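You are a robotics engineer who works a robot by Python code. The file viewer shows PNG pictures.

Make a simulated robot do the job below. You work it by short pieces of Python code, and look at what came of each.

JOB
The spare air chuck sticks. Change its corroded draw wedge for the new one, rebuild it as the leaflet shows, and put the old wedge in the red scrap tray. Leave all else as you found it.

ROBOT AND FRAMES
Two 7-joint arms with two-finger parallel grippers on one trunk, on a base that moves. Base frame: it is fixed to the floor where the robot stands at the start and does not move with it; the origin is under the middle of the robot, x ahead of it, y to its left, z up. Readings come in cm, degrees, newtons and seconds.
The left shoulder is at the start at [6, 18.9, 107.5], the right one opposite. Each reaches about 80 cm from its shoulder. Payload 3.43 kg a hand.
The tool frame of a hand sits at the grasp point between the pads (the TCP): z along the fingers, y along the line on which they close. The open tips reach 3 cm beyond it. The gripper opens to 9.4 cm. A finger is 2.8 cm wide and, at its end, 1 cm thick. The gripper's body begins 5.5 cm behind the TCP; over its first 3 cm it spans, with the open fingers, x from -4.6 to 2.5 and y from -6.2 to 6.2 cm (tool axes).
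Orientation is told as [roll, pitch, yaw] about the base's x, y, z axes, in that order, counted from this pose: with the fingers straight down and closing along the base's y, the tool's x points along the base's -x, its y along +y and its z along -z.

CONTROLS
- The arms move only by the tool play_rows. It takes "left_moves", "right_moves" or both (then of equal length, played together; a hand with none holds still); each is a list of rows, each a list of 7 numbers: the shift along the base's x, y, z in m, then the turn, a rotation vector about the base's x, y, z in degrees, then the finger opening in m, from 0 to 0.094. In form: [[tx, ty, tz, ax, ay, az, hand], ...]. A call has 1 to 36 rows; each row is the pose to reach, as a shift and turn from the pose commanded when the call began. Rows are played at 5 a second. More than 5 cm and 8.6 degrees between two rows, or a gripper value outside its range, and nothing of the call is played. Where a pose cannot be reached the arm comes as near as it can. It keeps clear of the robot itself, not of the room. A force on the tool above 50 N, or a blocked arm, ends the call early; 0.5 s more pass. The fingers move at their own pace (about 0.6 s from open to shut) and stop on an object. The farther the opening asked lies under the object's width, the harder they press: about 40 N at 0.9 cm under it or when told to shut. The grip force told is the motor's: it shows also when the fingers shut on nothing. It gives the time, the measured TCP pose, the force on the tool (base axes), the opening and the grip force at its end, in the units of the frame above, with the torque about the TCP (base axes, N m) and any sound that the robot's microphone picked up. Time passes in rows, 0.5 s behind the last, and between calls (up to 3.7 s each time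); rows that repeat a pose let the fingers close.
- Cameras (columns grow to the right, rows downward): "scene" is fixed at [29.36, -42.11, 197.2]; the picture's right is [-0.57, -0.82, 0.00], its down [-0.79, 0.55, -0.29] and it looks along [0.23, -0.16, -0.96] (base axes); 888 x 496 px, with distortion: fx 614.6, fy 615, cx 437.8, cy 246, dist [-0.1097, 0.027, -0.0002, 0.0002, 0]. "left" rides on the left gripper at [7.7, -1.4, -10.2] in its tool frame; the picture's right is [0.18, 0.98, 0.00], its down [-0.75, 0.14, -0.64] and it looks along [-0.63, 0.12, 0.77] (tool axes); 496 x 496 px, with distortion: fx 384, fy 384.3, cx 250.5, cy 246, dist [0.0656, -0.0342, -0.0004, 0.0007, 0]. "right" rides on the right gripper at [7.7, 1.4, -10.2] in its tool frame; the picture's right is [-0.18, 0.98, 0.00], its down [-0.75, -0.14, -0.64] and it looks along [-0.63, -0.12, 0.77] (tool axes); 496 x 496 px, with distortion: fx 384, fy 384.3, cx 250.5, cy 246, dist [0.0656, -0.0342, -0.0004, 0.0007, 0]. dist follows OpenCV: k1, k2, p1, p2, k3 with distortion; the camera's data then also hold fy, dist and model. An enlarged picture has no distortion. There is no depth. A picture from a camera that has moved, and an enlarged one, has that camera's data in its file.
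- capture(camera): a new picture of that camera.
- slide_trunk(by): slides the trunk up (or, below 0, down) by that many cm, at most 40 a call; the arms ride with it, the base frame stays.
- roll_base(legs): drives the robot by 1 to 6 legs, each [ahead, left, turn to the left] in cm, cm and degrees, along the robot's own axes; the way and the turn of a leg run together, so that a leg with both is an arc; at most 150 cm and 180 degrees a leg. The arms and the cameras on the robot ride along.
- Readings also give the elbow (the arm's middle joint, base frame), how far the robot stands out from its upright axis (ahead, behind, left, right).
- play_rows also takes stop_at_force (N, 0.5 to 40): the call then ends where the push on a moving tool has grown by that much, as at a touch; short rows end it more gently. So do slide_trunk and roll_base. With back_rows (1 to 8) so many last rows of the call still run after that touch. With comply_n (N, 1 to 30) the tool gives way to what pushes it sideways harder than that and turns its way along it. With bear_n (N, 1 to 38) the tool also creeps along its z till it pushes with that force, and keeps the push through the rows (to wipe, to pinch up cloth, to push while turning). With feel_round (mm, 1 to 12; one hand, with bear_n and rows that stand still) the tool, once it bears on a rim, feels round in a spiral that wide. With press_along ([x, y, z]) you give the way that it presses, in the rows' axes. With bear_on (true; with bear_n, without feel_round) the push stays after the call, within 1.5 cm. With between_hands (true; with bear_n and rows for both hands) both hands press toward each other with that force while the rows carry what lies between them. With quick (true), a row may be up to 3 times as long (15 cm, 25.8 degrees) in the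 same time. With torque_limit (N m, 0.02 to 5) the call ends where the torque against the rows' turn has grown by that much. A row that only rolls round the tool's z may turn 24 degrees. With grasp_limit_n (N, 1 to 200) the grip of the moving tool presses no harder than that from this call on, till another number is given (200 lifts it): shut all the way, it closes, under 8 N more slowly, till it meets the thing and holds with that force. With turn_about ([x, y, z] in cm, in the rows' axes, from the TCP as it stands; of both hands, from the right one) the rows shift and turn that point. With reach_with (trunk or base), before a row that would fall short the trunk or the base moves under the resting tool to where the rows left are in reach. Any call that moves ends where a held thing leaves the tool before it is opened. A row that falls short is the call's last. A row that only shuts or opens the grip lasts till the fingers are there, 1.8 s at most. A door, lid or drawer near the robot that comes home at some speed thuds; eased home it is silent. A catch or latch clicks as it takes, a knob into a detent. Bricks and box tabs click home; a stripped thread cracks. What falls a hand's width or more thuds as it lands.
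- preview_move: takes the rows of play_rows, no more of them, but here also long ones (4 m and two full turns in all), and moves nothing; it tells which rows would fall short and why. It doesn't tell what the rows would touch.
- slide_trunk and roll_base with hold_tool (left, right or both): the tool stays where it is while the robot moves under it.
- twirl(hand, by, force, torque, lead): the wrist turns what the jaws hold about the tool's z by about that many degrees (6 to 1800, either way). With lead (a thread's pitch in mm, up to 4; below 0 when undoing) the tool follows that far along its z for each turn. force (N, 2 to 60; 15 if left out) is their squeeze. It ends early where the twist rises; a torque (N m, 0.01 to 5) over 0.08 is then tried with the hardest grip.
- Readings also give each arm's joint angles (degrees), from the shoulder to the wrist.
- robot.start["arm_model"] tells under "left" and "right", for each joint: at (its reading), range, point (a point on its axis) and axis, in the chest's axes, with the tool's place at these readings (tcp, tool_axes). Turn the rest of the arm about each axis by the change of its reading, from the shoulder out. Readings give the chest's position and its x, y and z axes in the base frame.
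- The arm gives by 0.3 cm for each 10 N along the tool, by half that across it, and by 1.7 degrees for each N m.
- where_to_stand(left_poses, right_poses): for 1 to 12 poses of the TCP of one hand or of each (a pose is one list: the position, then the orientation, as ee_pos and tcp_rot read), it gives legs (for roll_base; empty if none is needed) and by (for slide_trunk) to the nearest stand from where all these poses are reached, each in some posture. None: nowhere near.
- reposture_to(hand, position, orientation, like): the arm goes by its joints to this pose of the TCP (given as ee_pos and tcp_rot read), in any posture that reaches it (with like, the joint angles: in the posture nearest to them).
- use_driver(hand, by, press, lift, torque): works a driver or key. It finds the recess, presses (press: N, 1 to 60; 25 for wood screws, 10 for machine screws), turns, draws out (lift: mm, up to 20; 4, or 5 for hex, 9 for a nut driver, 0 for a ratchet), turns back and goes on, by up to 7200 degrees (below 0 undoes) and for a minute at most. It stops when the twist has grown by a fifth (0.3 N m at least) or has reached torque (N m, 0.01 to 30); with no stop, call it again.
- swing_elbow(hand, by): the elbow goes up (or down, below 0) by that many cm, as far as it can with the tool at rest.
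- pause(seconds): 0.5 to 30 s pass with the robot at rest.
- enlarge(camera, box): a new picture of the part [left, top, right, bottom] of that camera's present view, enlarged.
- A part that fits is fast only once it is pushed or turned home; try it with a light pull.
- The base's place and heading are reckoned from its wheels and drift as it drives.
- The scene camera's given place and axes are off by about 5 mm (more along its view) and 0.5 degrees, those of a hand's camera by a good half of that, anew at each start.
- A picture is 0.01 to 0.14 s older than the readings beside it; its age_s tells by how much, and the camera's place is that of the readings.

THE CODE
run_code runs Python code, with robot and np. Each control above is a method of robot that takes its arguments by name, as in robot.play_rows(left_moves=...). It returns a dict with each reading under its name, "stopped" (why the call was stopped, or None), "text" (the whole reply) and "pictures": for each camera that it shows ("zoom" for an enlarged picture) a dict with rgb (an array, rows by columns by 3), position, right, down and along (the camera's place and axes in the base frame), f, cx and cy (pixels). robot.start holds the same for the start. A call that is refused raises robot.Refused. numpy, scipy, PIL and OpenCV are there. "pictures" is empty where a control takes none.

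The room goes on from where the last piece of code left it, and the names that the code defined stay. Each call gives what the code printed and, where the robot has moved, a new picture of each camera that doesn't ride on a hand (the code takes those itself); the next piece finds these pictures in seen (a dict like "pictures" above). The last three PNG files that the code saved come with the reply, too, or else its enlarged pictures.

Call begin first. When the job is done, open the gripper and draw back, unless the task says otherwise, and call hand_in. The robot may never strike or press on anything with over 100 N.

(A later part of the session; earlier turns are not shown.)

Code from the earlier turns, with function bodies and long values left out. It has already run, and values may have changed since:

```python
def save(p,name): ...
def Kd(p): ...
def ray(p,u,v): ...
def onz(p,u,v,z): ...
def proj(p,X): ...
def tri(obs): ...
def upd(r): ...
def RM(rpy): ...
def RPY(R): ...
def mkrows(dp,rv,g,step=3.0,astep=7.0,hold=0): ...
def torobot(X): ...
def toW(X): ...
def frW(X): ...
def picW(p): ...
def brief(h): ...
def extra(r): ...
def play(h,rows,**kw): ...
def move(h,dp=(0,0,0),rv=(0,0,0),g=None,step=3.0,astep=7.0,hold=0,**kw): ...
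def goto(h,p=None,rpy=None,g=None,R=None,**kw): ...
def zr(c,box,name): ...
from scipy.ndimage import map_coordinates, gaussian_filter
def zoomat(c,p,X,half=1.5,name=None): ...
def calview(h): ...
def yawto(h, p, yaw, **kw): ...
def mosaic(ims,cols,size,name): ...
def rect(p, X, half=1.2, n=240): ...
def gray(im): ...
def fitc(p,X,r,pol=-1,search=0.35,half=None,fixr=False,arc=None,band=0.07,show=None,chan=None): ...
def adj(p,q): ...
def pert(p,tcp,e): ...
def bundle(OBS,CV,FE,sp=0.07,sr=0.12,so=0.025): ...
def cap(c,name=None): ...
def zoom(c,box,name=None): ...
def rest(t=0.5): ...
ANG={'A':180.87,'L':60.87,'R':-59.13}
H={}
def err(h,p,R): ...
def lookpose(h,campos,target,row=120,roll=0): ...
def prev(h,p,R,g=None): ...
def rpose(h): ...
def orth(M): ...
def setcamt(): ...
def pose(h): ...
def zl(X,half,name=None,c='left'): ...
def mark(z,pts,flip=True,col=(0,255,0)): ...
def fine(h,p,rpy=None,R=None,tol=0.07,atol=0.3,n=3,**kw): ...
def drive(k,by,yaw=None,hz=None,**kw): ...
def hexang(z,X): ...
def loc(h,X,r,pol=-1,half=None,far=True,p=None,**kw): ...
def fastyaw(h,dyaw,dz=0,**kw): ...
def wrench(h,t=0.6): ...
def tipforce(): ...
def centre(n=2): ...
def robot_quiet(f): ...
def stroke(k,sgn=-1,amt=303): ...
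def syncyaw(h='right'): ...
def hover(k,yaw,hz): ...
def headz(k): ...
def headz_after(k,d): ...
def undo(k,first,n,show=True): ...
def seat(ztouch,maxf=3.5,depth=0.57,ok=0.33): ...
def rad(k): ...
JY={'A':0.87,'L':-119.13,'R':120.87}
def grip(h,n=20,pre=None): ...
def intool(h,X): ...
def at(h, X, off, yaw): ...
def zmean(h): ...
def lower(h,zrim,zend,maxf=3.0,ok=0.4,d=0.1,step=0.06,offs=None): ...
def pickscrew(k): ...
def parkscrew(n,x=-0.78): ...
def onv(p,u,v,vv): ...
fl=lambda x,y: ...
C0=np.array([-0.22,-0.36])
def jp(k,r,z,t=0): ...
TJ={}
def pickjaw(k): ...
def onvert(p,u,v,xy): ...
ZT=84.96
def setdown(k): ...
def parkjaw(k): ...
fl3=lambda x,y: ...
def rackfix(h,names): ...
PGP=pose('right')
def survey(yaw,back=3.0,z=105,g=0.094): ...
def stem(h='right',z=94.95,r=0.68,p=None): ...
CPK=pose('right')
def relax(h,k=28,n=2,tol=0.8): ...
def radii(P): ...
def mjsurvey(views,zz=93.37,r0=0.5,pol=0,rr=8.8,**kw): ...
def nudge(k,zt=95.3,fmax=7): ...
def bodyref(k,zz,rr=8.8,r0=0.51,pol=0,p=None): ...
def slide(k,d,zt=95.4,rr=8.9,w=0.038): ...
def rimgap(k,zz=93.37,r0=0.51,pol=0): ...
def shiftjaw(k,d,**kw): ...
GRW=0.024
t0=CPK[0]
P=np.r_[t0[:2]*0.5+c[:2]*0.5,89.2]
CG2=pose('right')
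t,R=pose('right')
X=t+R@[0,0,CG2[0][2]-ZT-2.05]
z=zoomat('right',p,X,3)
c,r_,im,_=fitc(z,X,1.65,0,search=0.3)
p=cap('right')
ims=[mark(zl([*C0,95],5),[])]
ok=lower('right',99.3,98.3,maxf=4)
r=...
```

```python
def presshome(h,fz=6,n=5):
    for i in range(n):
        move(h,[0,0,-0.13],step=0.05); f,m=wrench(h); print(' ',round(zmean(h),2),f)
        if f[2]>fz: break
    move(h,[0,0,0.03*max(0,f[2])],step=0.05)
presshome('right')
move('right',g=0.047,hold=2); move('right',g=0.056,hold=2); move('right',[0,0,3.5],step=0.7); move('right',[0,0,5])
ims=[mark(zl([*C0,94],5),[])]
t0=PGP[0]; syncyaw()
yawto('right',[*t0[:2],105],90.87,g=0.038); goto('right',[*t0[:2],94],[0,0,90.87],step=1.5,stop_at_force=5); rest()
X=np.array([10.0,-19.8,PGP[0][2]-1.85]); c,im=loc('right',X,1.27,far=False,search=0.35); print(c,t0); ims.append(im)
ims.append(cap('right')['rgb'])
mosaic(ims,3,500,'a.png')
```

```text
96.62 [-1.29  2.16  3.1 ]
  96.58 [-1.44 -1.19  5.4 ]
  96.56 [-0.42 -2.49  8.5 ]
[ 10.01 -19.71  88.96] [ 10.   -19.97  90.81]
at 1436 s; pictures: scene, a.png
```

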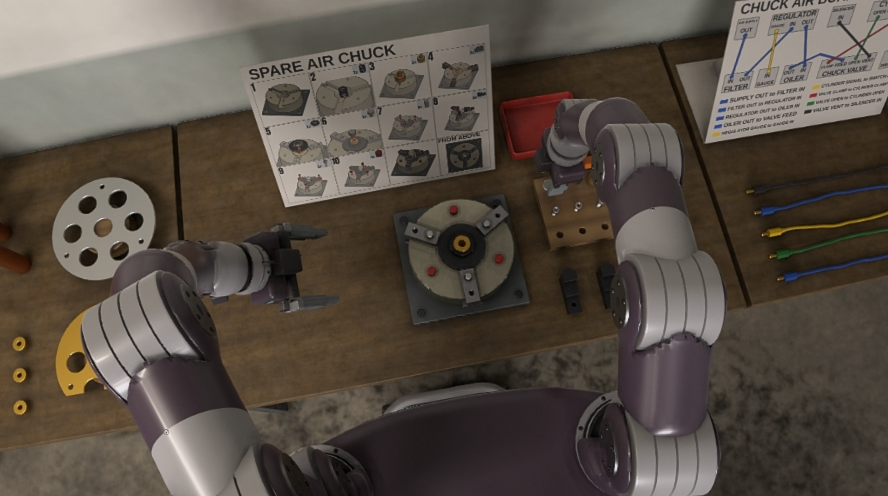

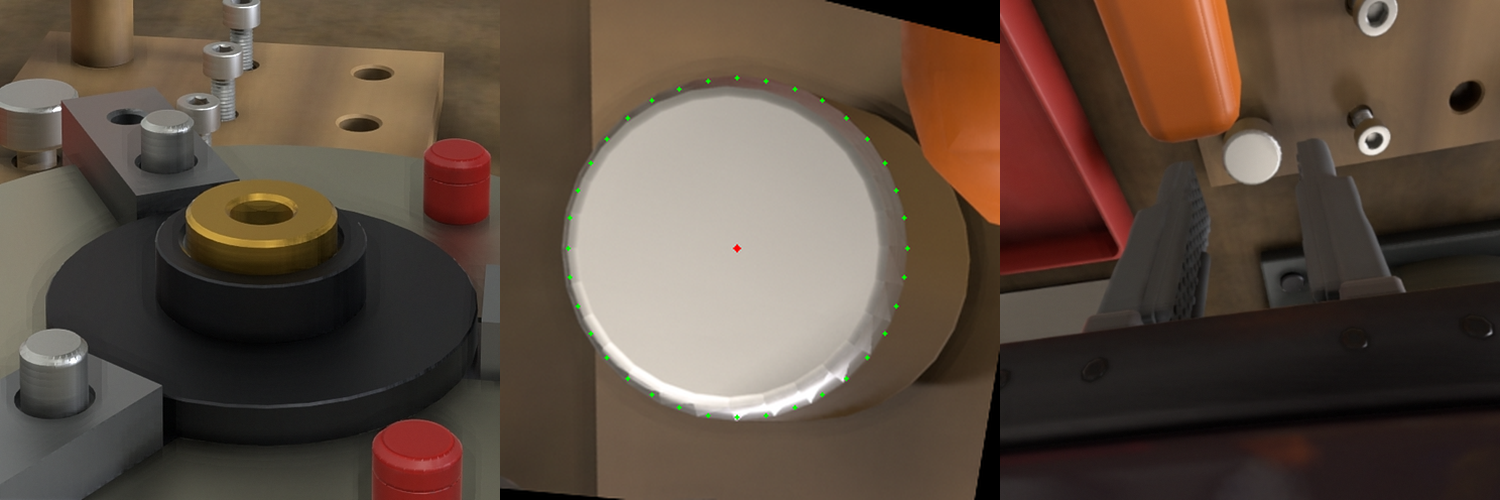

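```python
P=np.array([10.03,-19.7,90.9])
r=goto('right',P+[0,0,0.15],[0,0,90.87],step=0.3,stop_at_force=4); assert not r['stopped']; fine('right',P,[0,0,90.87],stop_at_force=4)
grip('right',30,pre=0.031); PG2=pose('right')
move('right',[0,0,2],step=0.2,stop_at_force=6); move('right',[0,0,12],step=2); brief('right')
yawto('right',[*C0,104.5],0.87); goto('right',[*C0,101],[0,0,0.87],step=1); fine('right',[-0.26,-0.36,100.4],[0,0,0.87]); brief('right')
t,R=pose('right'); p=cap('right'); zt=PG2[0][2]-88.96
c,im=loc('right',t+R@[0,0,zt],1.27,p=p,far=False); print(intool('right',c))
z=zoomat('right',p,[*C0,96.3],3)
mosaic([im,mark(z,[[-0.26,-0.36,94.97],t+R@[0,0,zt+2.8]],flip=False),mark(zl([*C0,95.5],3),[])],3,500,'a.png')
```

```text
right pos [  9.98 -19.73  90.85] rpy [-0.1  0.1 90.6] F [-0.2  0.1  0.5] M [ 0.01 -0.03 -0.02] w 2.47 gf 27.7 stop None
right pos [  9.86 -19.85 104.8 ] rpy [ 0.1  0.2 90.7] F [ 0.4 -0.1 -0.6] M [0.05 0.01 0.02] w 2.47 gf 27.3 stop None
right pos [ -0.19  -0.37 100.43] rpy [-0.1  0.   0.8] F [ 0.9 -0.  -1. ] M [0.03 0.01 0.01] w 2.47 gf 27.9 stop None
[ 0.06 -0.    1.89]
at 1453 s; pictures: scene, a.png
```

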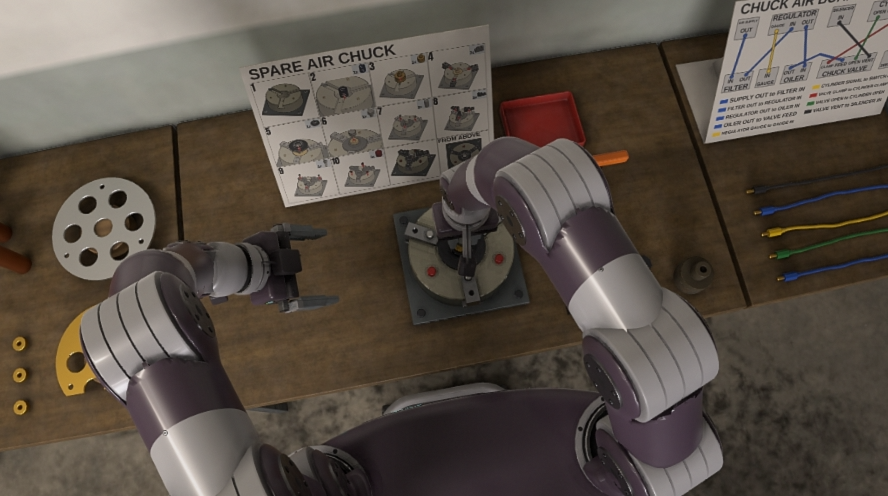

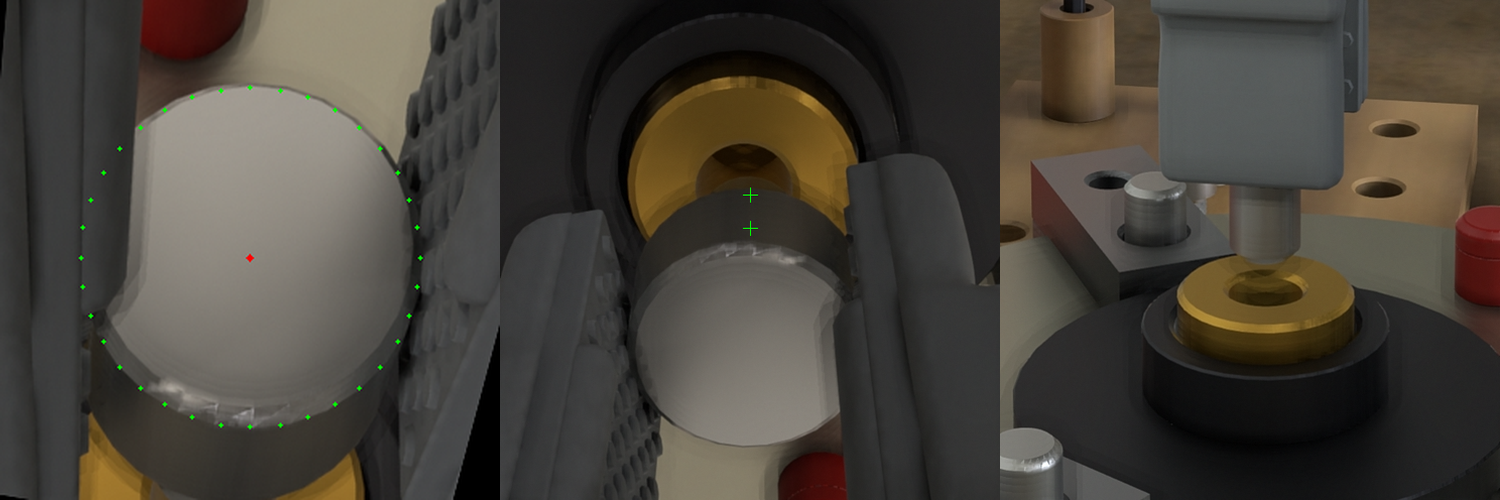

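```python
move('right',[0,-0.06,0],hold=1)
ok=lower('right',99.66,98.8,maxf=4); brief('right')
if ok:
    for i in range(3):
        relax('right',n=1)
        r=move('right',[0,0,-0.6],step=0.06,stop_at_force=7); f,m=wrench('right'); print(pose('right')[0],f,m)
        if r['stopped'] or f[2]>3: break
ims=[mark(zl([*C0,95],3),[])]
if ok and zmean('right')<98.35:
    presshome('right',7)
    move('right',g=0.029,hold=2); move('right',g=0.04,hold=2); move('right',[0,0,3],step=0.7); move('right',[0,0,4])
    ims.append(mark(zl([*C0,95],3),[]))
mosaic(ims,2,550,'a.png')
```

```text
in at try 0 z 98.73 free
right pos [-0.26 -0.46 98.71] rpy [-0.   0.1  0.7] F [-0.3 -0.1 -0.6] M [0.01 0.01 0.  ] w 2.47 gf 27.6 stop None
[-0.1  -0.32 97.98] [ 0.39  0.61 -1.4 ] [ 0.01  0.03 -0.01]
  >> stopped in row 9 (right hand): the force on the tool changed by as much as was asked; the commanded pose now lies on the row's line, as far along as the tool got
[-0.1  -0.3  97.96] [-0.45  0.02 -0.5 ] [ 0.01  0.01 -0.02]
  98.02 [-2.07  0.72  5.8 ]
  98.01 [-2.41 -2.94  7.6 ]
at 1476 s; pictures: scene, a.png
```

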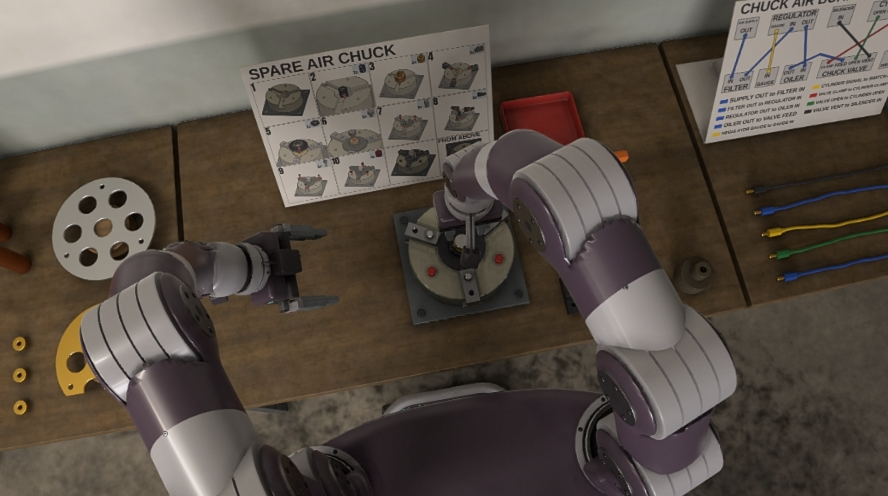

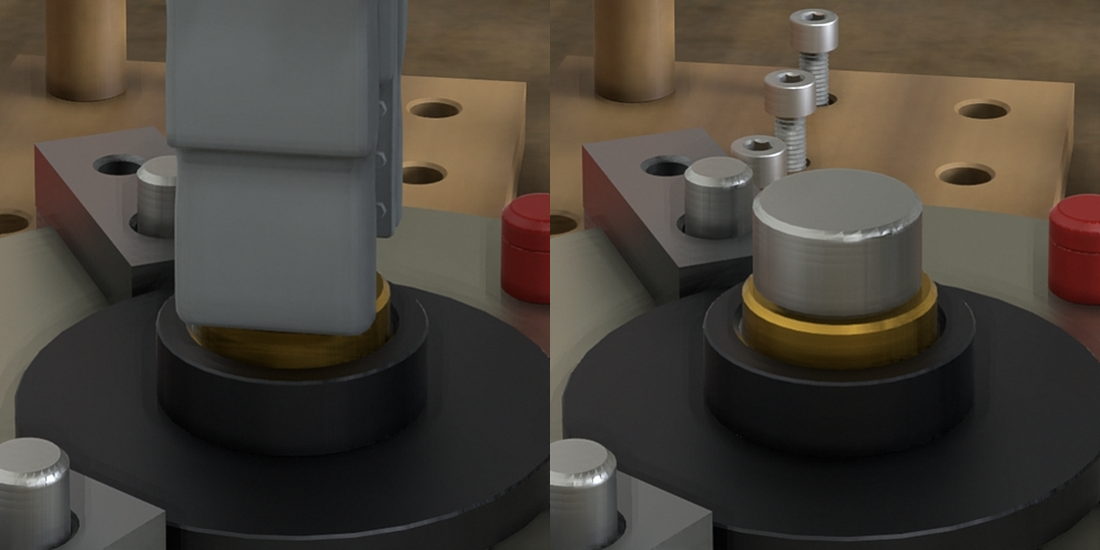

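```python
move('right',g=0.0,hold=5,grasp_limit_n=15)
goto('right',[-0.24,-0.36,100],[0,0,0.87],step=1); r=move('right',[0,0,-1.2],step=0.05,stop_at_force=3); print(zmean('right')); presshome('right',10)
move('right',[0,0,5],step=1)
def holein(zz_tool,guess,r0=0.5):
    t,R=pose('right'); X=t+R@[guess[0],guess[1],zz_tool]; p=cap('right'); z=zoomat('right',p,X,2.2)
    c,r_,im,sc=fitc(z,X,r0,0,search=0.35); 
    big=rect(z,c,2.0,400)
    return R.T@(c-t),r_,im,big
def getjaw(k):
    syncyaw(); move('right',[0,0,max(0,104-rpose('right')[0][2])])
    t0,Rp=TJ[k]['park']
    yawto('right',[*t0[:2],104],0.87,g=0.042); goto('right',[*t0[:2],93],[0,0,0.87],step=2,hold=1)
    p=cap('right'); X=np.r_[t0[:2]+[-2.6,0],ZT+1.39]; z=zoomat('right',p,X,2.2); c,r_,im,_=fitc(z,X,0.5,0,search=0.45); print('hole',c,r_); ims=[im]
    P=np.r_[c[:2]+[2.6,0.04],ZT+3.3]
    r=goto('right',P+[0,0,0.15],[0,0,0.87],step=0.4,stop_at_force=4); assert not r['stopped']; fine('right',P,[0,0,0.87],stop_at_force=4)
    grip('right',35,pre=0.032); zg=zmean('right')-ZT
    move('right',[0,0,1.5],step=0.4); move('right',[0,0,14],step=2)
    o,r_,im,big=holein(zg-1.39,[2.6,0]); print('in tool',o,r_,'zg',zg); ims+=[im,big]
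    TJ[k]['o']=o;TJ[k]['zg']=zg
    return ims
ims=getjaw('A'); mosaic(ims,3,400,'a.png')
```

```text
>> stopped in row 18 (right hand): the force on the tool changed by as much as was asked; the commanded pose now lies on the row's line, as far along as the tool got
99.29465591353245
  99.28 [0.41 0.07 1.4 ]
  99.28 [-0.67 -0.95  7.  ]
  99.18 [ 0.72  1.09 12.3 ]
hole [-12.92 -19.28  86.35] 0.4491233688259127
right pos [-10.46 -19.25  88.29] rpy [-0.3  0.3  1.4] F [ 1.1 -0.2  3. ] M [0.07 0.21 0.02] w 2.58 gf 32.7 stop None
in tool [ 2.61 -0.04  1.97] 0.47357264658448567 zg 3.362467806275248
at 1507 s; pictures: scene, a.png
```

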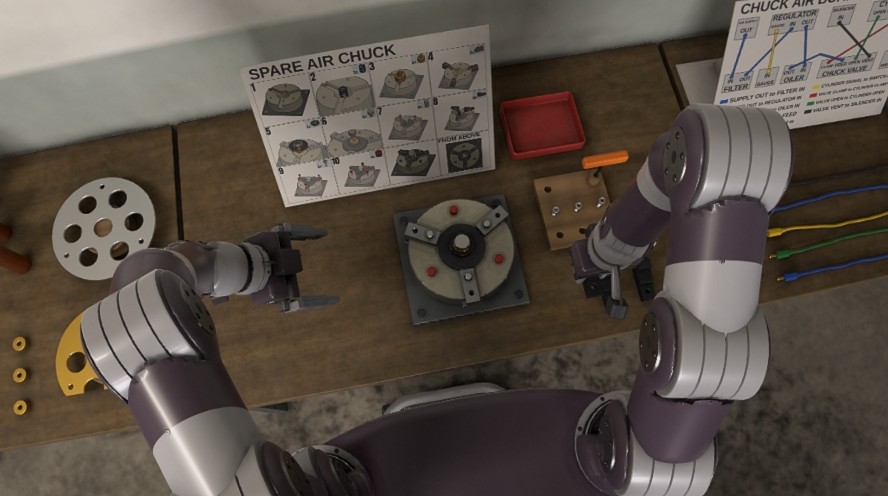

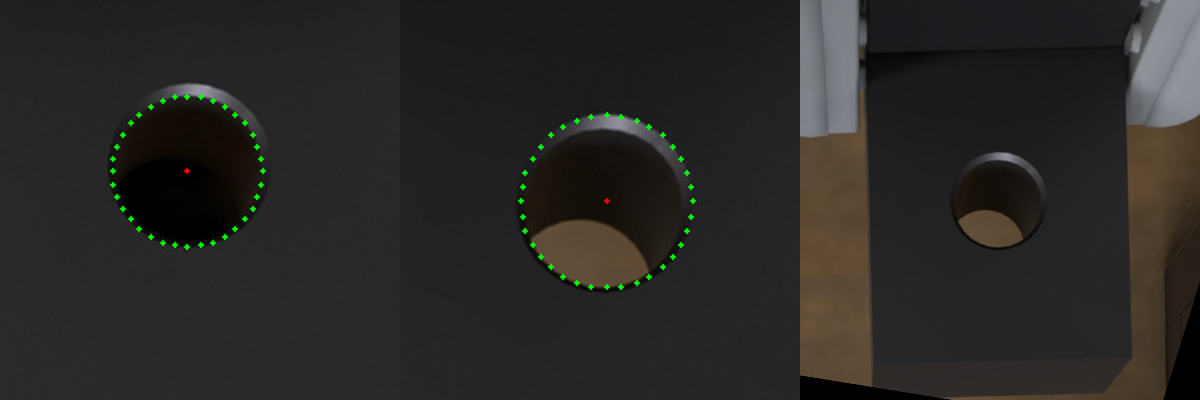

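```python
C0=np.array([-0.26,-0.34]); MR={'A':8.66,'L':8.735,'R':8.81}
def overpin(k):
    o=TJ[k]['o'];zg=TJ[k]['zg'];syncyaw()
    Hh=jp(k,MR[k],0); T=at('right',Hh,[o[0],0,0],JY[k]); T[2]=93.4+zg
    yawto('right',[*T[:2],104],JY[k],step=2.5,astep=6); goto('right',T+[0,0,2.2],[0,0,JY[k]],step=1); fine('right',T+[0,0,1.6],[0,0,JY[k]],atol=0.2); brief('right')
    TJ[k]['T']=T
    p=cap('right'); z=zoomat('right',p,jp(k,9.6,94),3)
    ends=[jp(k,MR[k]+1.6,93.4,s*1.2) for s in(-1,1)]
    return [mark(z,ends,flip=False),mark(zl(jp(k,7.5,94.3),4),[])]
ims=overpin('A'); mosaic(ims,2,600,'a.png')
```

```text
right pos [-6.34 -0.42 98.22] rpy [0.  0.2 0.8] F [-0.3 -0.1 -2.9] M [ 0.01 -0.02  0.  ] w 2.58 gf 32.4 stop None
at 1513 s; pictures: scene, a.png
```

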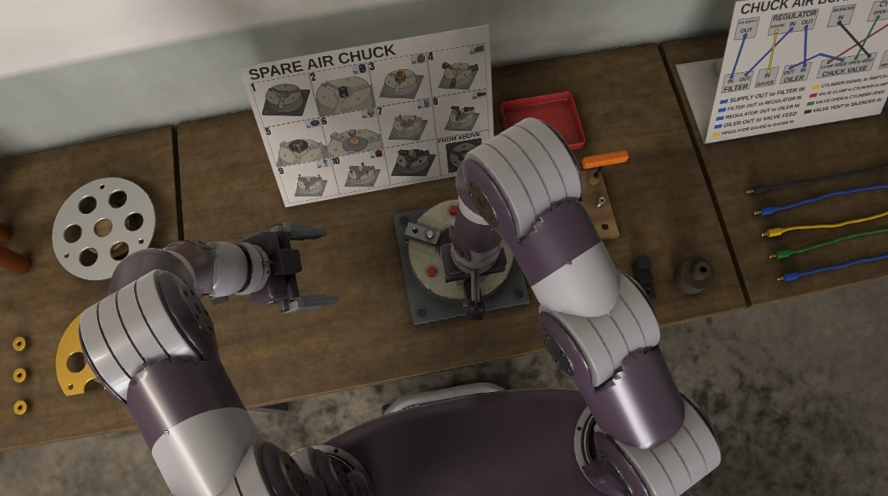

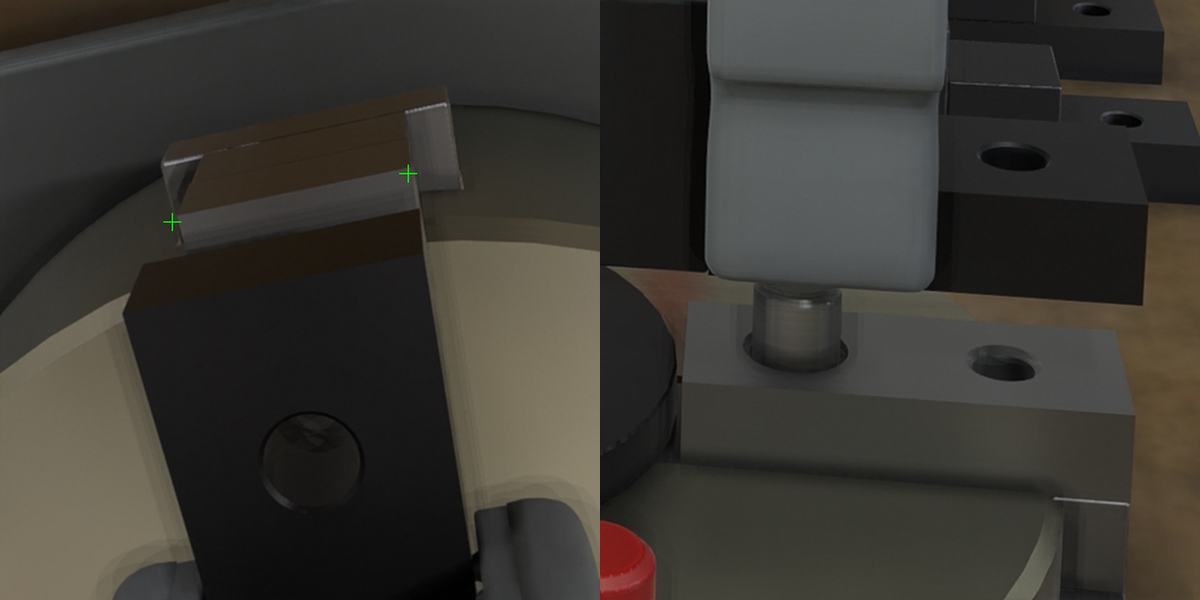

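```python
def seatjaw(k):
    T=TJ[k]['T']
    ok=lower('right',T[2]+1.05,T[2]+0.4,maxf=4,ok=0.35); brief('right')
    if not ok: return False,[mark(zl(jp(k,7.5,94.3),4),[])]
    for i in range(3):
        relax('right',n=1)
        r=move('right',[0,0,-0.6],step=0.06,stop_at_force=7); f,m=wrench('right'); print(round(zmean('right'),2),f,m)
        if r['stopped'] or f[2]>2: break
    ims=[mark(zl(jp(k,7.5,94.3),4),[])]
    if zmean('right')>T[2]+0.2: return False,ims
    presshome('right',5); print('yaw',RPY(pose('right')[1]),RPY(rpose('right')[1]))
    move('right',g=0.031,hold=2); move('right',g=0.042,hold=2); move('right',[0,0,4.5],step=0.7)
    return True,ims
def holeview(k):
    # camera nearly straight above the screw hole
    P=jp(k,8.8,104)-rad(k)*5.2
    goto('right',P,[0,0,JY[k]],hold=1)
    p=cap('right'); z=zoomat('right',p,jp(k,8.8,94.76),1.6)
    return rect(z,jp(k,8.9,94.76),2.0,500)
move('right',[0.06,0.03,0],hold=1)
ok,ims=seatjaw('A')
if ok: ims+=[holeview('A'),mark(zl(jp('A',7,94.3),4),[])]
mosaic(ims,3,500,'a.png')
```

```text
in at try 0 z 97.17 free
right pos [-6.21 -0.35 97.16] rpy [-0.1  0.3  0.8] F [-1.8  0.8 -2.9] M [0.04 0.09 0.  ] w 2.58 gf 32.3 stop None
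  >> stopped in row 10 (right hand): the force on the tool changed by as much as was asked; the commanded pose now lies on the row's line, as far along as the tool got
96.8 [ 0.86 -0.71 -3.4 ] [ 0.01 -0.01  0.  ]
  96.78 [-0.11  0.5  -1.8 ]
  96.78 [ 0.48 -0.33  1.3 ]
  96.78 [-2.4   1.45  6.5 ]
yaw [-0.03  0.22  0.74] [-0.2  0.1  0.9]
Traceback (most recent call last):
  File "code89", line 23, in <module>
    if ok: ims+=[holeview('A'),mark(zl(jp('A',7,94.3),4),[])]
                 ~~~~~~~~^^^^^
  File "code89", line 20, in holeview
    return rect(z,jp(k,8.9,94.76),2.0,500)
  File "code19", line 7, in rect
    D=P-p['position'];C=np.stack([D@p['right'],D@p['down'],D@p['along']],1)
        ~^^^^^^^^^^^^
TypeError: 'NoneType' object is not subscriptable
at 1533 s; pictures: scene, 2015_zoom.png
```

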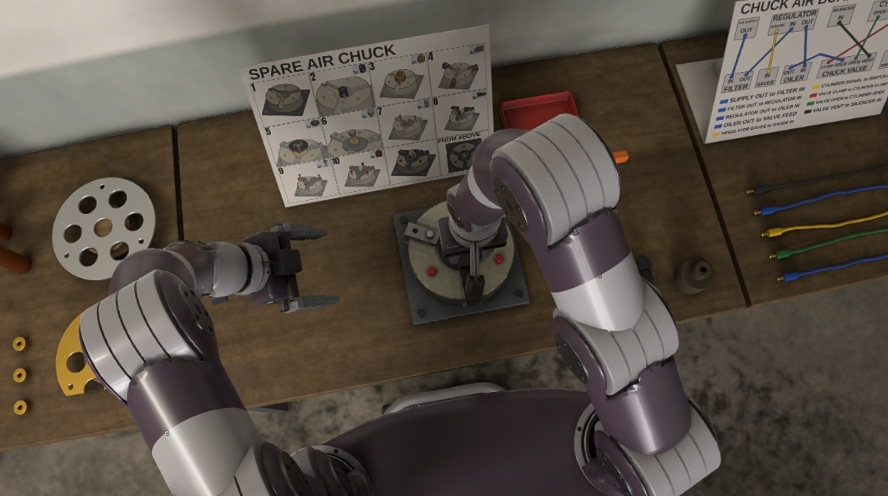

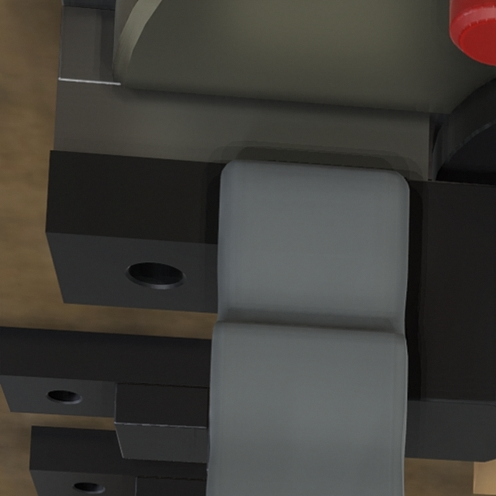

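```python
def holeview(k):
    R=RM([0,0,JY[k]]); P=jp(k,8.8,104)-rad(k)*3.6-R[:,1]*1.4
    goto('right',P,[0,0,JY[k]],hold=1)
    p=cap('right'); z=zoomat('right',p,jp(k,8.8,94.76),1.6)
    im=rect(z,jp(k,8.9,94.76),1.7,500).astype(float)
    return np.clip(im*2.2,0,255).astype('u1')
ims=[holeview('A'),mark(zl(jp('A',7,94.3),4),[])]
ims+=getjaw('L')[1:]; ims+=overpin('L'); mosaic(ims,3,500,'a.png')
```

```text
hole [-13.39 -26.6   86.35] 0.44707485673281816
right pos [-10.77 -26.43  88.23] rpy [0.1 0.  0.8] F [-1.1  0.8 -0.1] M [ 0.01 -0.03  0.01] w 2.58 gf 33.4 stop None
in tool [ 2.45 -0.04  1.91] 0.47497888997942966 zg 3.299525382791259
right pos [ 2.88  5.06 98.35] rpy [  -0.2   -0.1 -119.2] F [-0.4 -1.4 -4. ] M [-0.03 -0.    0.01] w 2.58 gf 33.4 stop None
at 1557 s; pictures: scene, a.png
```

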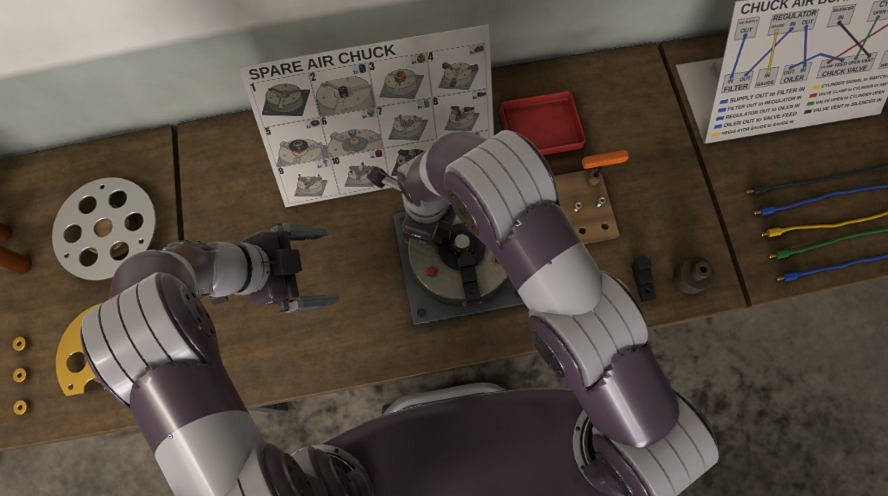

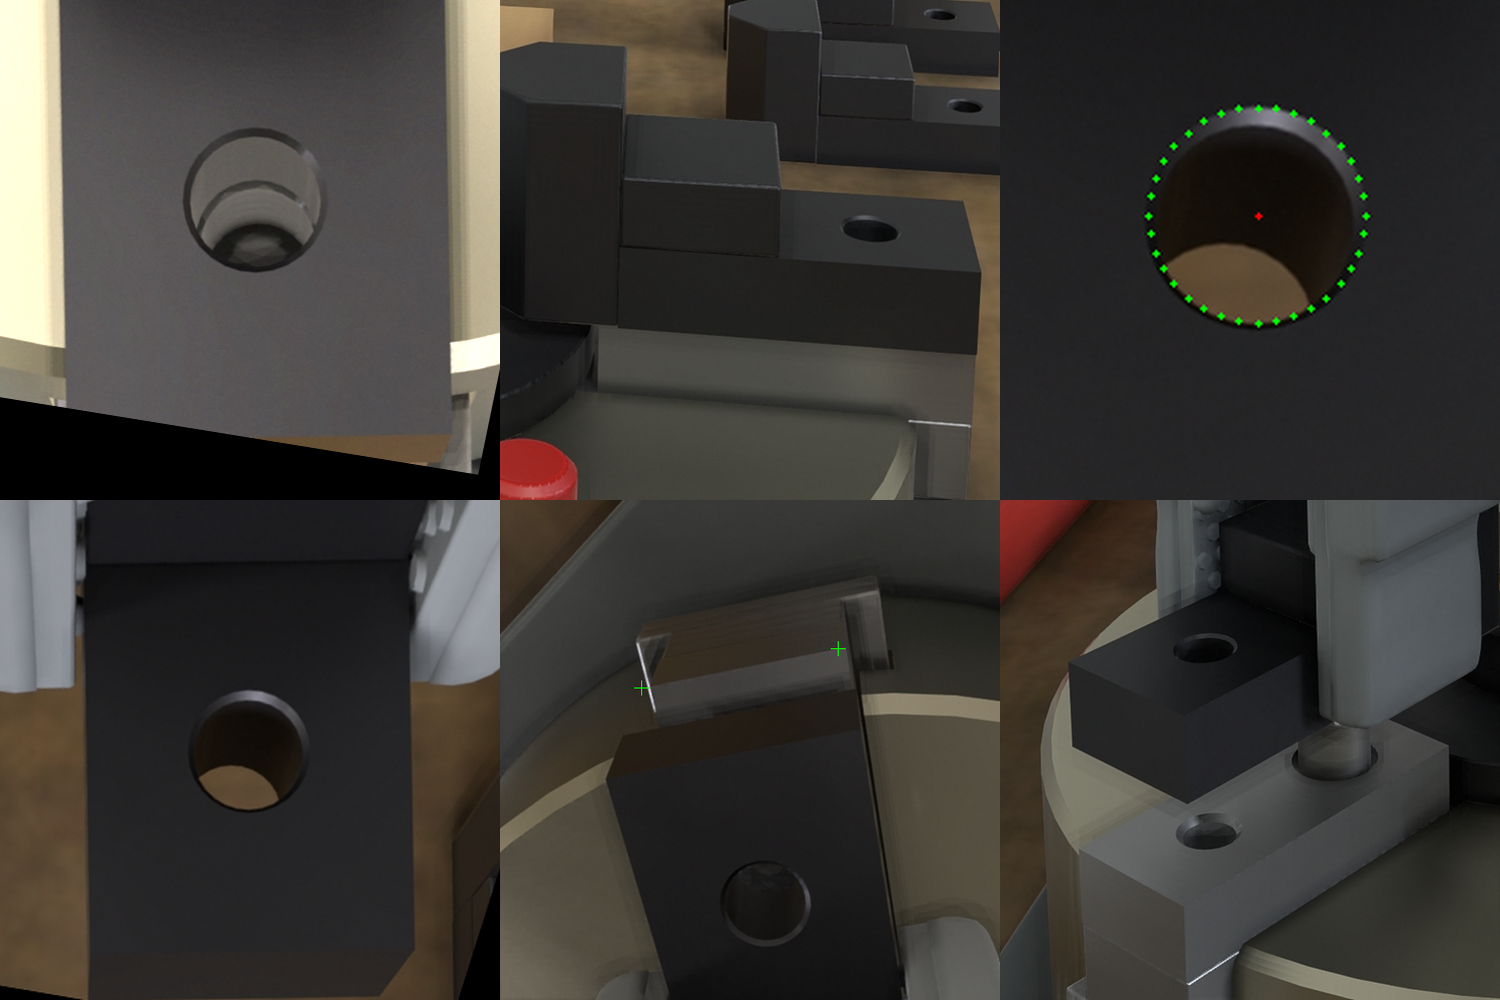

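```python
ok,ims=seatjaw('L')
if ok:
    ims=[holeview('L'),mark(zl(jp('L',7,94.3),4),[])]
    ims+=getjaw('R')[1:]; ims+=overpin('R'); print(TJ['R']['T'])
mosaic(ims,3,500,'a.png')
```

```text
in at try 0 z 96.91 free
right pos [ 2.75  5.09 96.9 ] rpy [   0.3   -0.1 -119.1] F [ 3.2  1.3 -4. ] M [ 0.08 -0.11  0.03] w 2.58 gf 33.0 stop None
  >> stopped in row 10 (right hand): the force on the tool changed by as much as was asked; the commanded pose now lies on the row's line, as far along as the tool got
96.54 [ 0.08  0.8  -3.7 ] [ 0.02  0.01 -0.02]
  96.54 [-0.12 -0.71  2.1 ]
  96.54 [-0.53 -0.78  9.  ]
yaw [  -0.04   -0.08 -119.2 ] [   0.     0.  -119.1]
hole [-13.22 -33.79  86.35] 0.44506931091052493
right pos [-10.67 -33.93  88.18] rpy [ 0.1 -0.1  1.1] F [ 0.5  1.5 -0.8] M [-0.02 -0.02  0.01] w 2.57 gf 32.5 stop None
in tool [ 2.54 -0.02  1.84] 0.43214034210905944 zg 3.2338500055000736
right pos [ 3.01 -5.68 98.22] rpy [  0.2   0.2 120.7] F [ 0.4 -0.1 -3.7] M [-0.01 -0.05  0.  ] w 2.57 gf 32.7 stop None
[ 2.96 -5.72 96.63]
at 1603 s; pictures: scene, a.png
```

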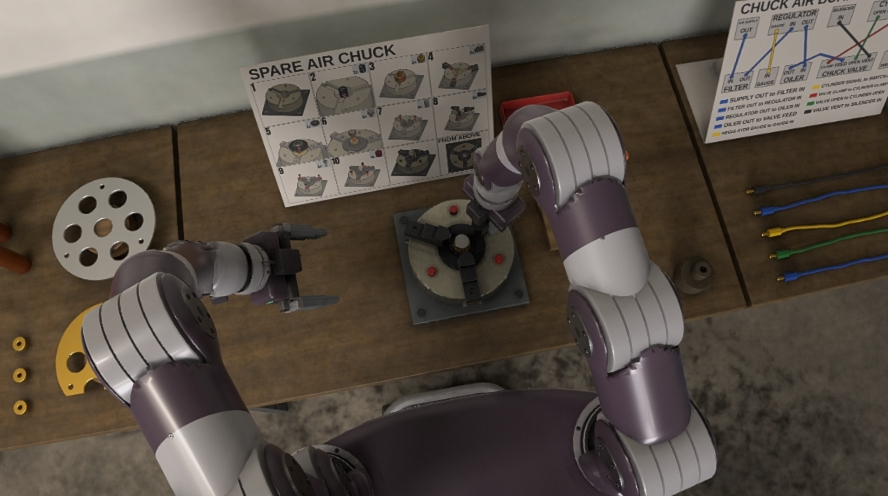

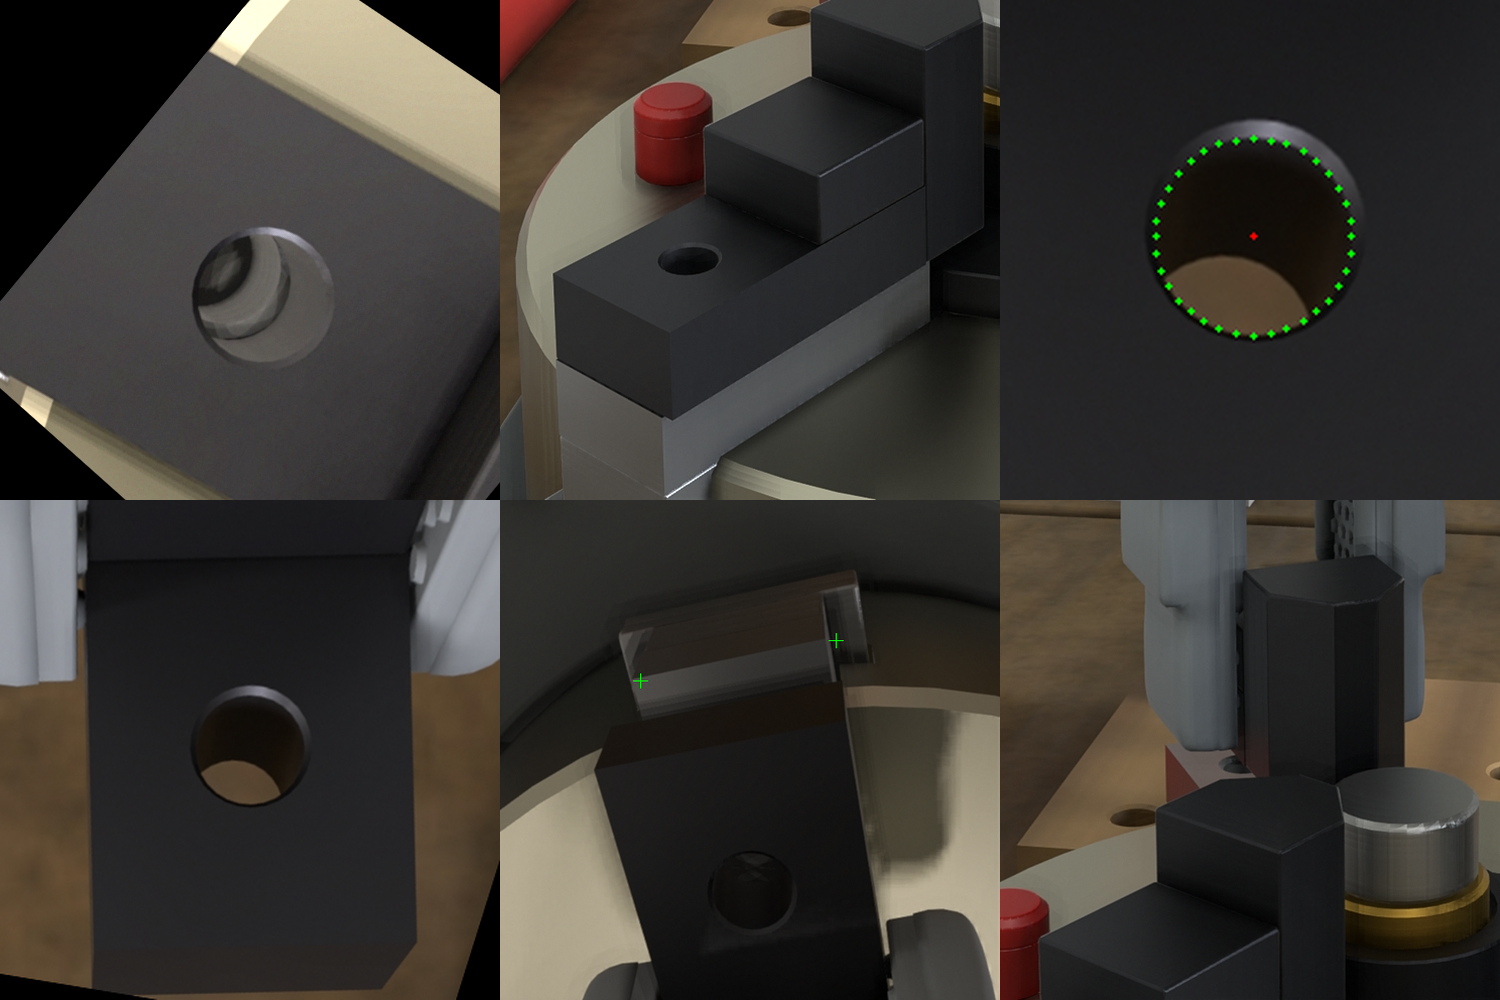

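```python
move('right',[0.05,-0.02,0],hold=1)
ok,ims=seatjaw('R')
if ok:
    ims=[holeview('R')]
    syncyaw(); T=at('right',H['S1'],[-0.6,0,0],0.87)
    yawto('right',[*T[:2],104],0.87,g=0.028); goto('right',[*T[:2],93.5],[0,0,0.87],step=1.5,stop_at_force=4); rest()
    p=cap('right'); c,im=loc('right',[*H['S1'][:2],89.04],0.635,p=p); print(c-H['S1']); ims+=[im,p['rgb']]
mosaic(ims,3,500,'a.png')
```

```text
in at try 0 z 96.94 free
right pos [ 3.16 -5.64 96.93] rpy [  0.2   0.3 120.7] F [-0.6 -0.3 -3.4] M [-0.01  0.01  0.02] w 2.57 gf 32.4 stop None
  >> stopped in row 10 (right hand): the force on the tool changed by as much as was asked; the commanded pose now lies on the row's line, as far along as the tool got
96.6 [-1.05 -2.55 -4.1 ] [-0.06  0.02  0.02]
  96.67 [-1.14  0.59  4.7 ]
  96.67 [-1.45 -0.43  6.2 ]
yaw [  0.07  -0.05 120.76] [  0.1   0.  120.8]
[-0.19  0.12  2.32]
at 1630 s; pictures: scene, a.png
```

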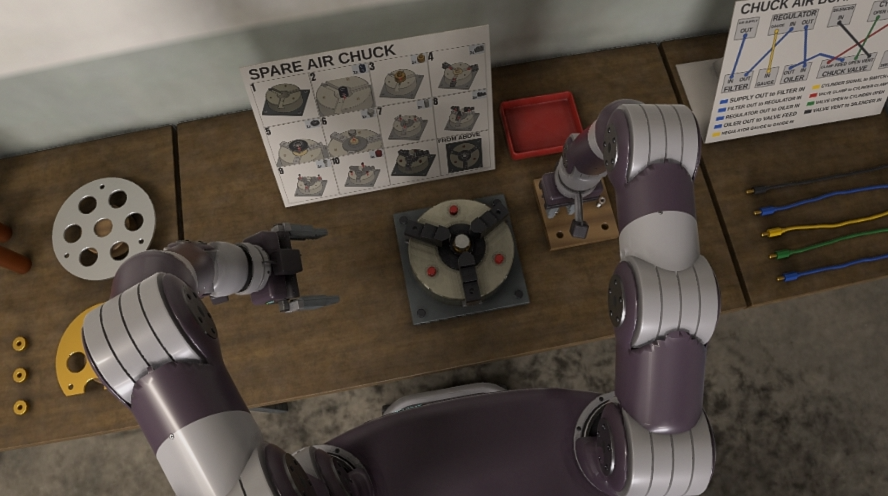

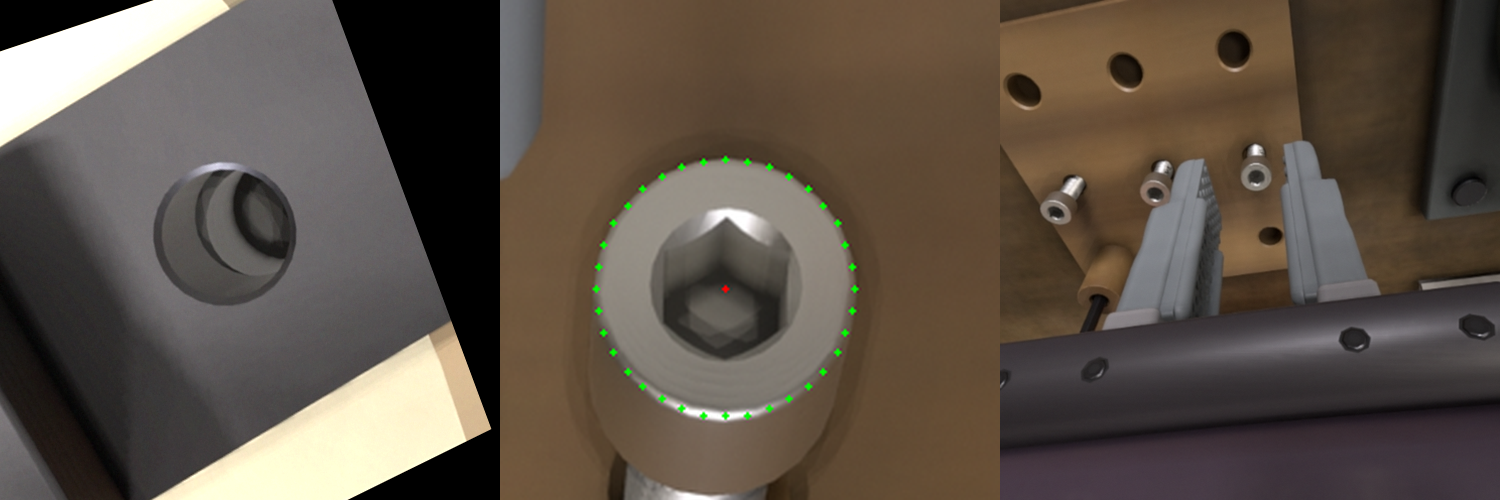

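```python
def getscrew(n):
    syncyaw(); T=at('right',H[n],[-0.75,0,0],0.87); t,R=rpose('right')
    if np.hypot(*(t[:2]-T[:2]))>1:
        move('right',[0,0,max(0,104-t[2])]); yawto('right',[*T[:2],104],0.87,g=0.028)
        r=goto('right',[*T[:2],93.5],[0,0,0.87],step=1.5,stop_at_force=4); assert not r['stopped']; rest()
    c,im=loc('right',[*H[n][:2],89.04],0.635,search=0.45); print(n,c-H[n])
    P=at('right',c,[-0.75,0,0],0.87); P[2]=91.2
    r=goto('right',P+[0,0,0.1],[0,0,0.87],step=0.3,stop_at_force=4); assert not r['stopped']; fine('right',P,[0,0,0.87],stop_at_force=4)
    grip('right',20); zg=zmean('right')-89.04
    r=move('right',[0,0,1.6],step=0.15,stop_at_force=5); assert not r['stopped']; move('right',[0,0,11.5],step=2)
    return zg,[im]
def overhole(k,zg):
    syncyaw(); off=np.array([-0.75,0,zg+3.25]); Hh=jp(k,MR[k],94.76)
    T=at('right',Hh,off,JY[k]); R=RM([0,0,JY[k]])
    yawto('right',[*T[:2],104.3],JY[k]); goto('right',T+[0,0,3.2],[0,0,JY[k]],hold=1)
    p=cap('right'); z=zoomat('right',p,Hh,2); c,r_,im,_=fitc(z,Hh,0.48,0,search=0.35,fixr=True); print('hole',c-Hh)
    T=at('right',c,off,JY[k]); goto('right',T+[0,0,0.7],[0,0,JY[k]],step=0.7); fine('right',T+[0,0,0.45],[0,0,JY[k]]); brief('right'); print('T',T)
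    t,R=pose('right'); p=cap('right'); z=zoomat('right',p,Hh+[0,0,1.2],2.2)
    return T,c,[im,mark(z,[c,t+R@off,t+R@[-0.75,0,zg]],flip=False),mark(zl(Hh+[0,0,1],2.5),[])]
zg,ims=getscrew('S1'); T,cA,a=overhole('A',zg); mosaic(a,3,500,'a.png')
```

```text
S1 [-0.19  0.12  2.32]
right pos [  4.09 -19.58  91.15] rpy [-0.2  0.2  0.8] F [ 0.   0.4 -1.5] M [ 0.01 -0.02 -0.02] w 1.18 gf 19.7 stop None
hole [0.08 0.03 0.  ]
right pos [ -9.58  -0.52 100.74] rpy [0.  0.1 0.8] F [ 0.1 -0.4  0.1] M [-0.02  0.01 -0.01] w 1.18 gf 19.3 stop None
T [ -9.59  -0.45 100.14]
at 1646 s; pictures: scene, a.png
```

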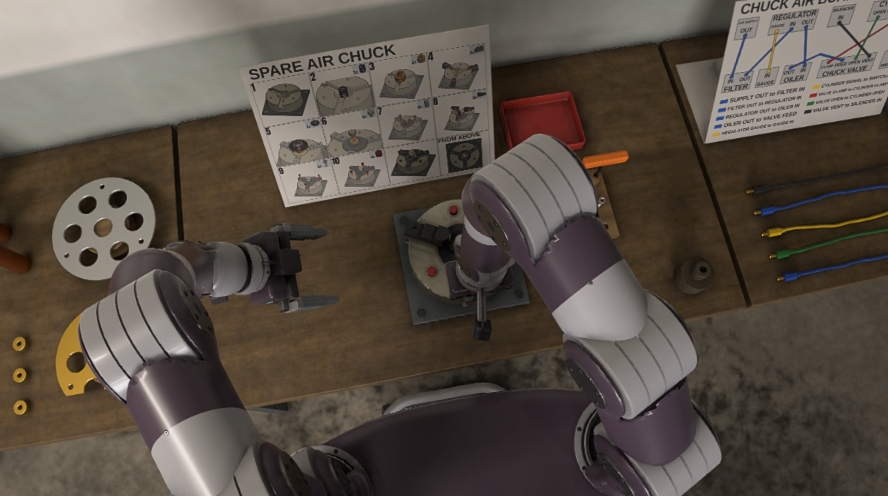

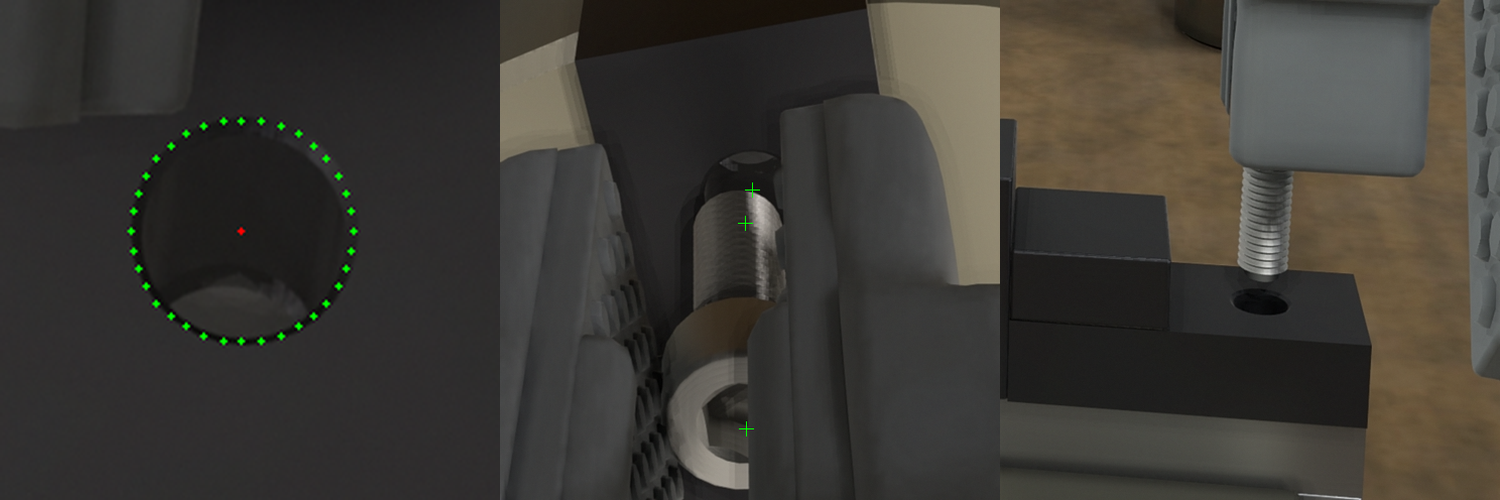

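```python
def dropscrew(k,T,zg):
    ok=lower('right',T[2],T[2]-1.1,maxf=3.5); 
    if not ok: return False,[mark(zl(jp(k,8.8,95.5),2.5),[])]
    for i in range(4):
        relax('right',n=1)
        r=robot_quiet(lambda:move('right',[0,0,-0.6],step=0.06,stop_at_force=4)); f,m=wrench('right'); hz=zmean('right')-zg; print('head top',round(hz,2),f,bool(r['stopped']))
        if (r['stopped'] or f[2]>2) and hz<96.35: break
    if hz>96.35: return False,[mark(zl(jp(k,8.8,95.5),2.5),[])]
    move('right',g=0.016,hold=2); move('right',g=0.028,hold=2); move('right',[0,0,2.5],step=0.5)
    p=cap('right'); z=zoomat('right',p,jp(k,8.8,95.8),1.5)
    return True,[z['rgb'],mark(zl(jp(k,8.8,95.5),2.5),[])]
ok,ims=dropscrew('A',T,zg)
if ok:
    zg,a=getscrew('S2'); T,cL,a=overhole('L',zg); ims+=a
mosaic(ims,3,500,'a.png')
```

```text
in at try 0 z 99.05 free
head top 96.23 [-0.13  0.05  2.5 ] True
S2 [-0.27  0.08  2.32]
right pos [  4.25 -24.29  91.2 ] rpy [0.  0.3 0.9] F [ 0.2 -0.5  0.2] M [-0.04  0.02 -0.02] w 1.18 gf 19.3 stop None
hole [-0.06  0.07  0.  ]
right pos [  4.13   7.89 100.62] rpy [   0.3    0.1 -119.3] F [ 0.7 -0.3  0.8] M [-0.01 -0.03  0.01] w 1.18 gf 18.9 stop None
T [  4.3    8.01 100.16]
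at 1686 s; pictures: scene, a.png
```

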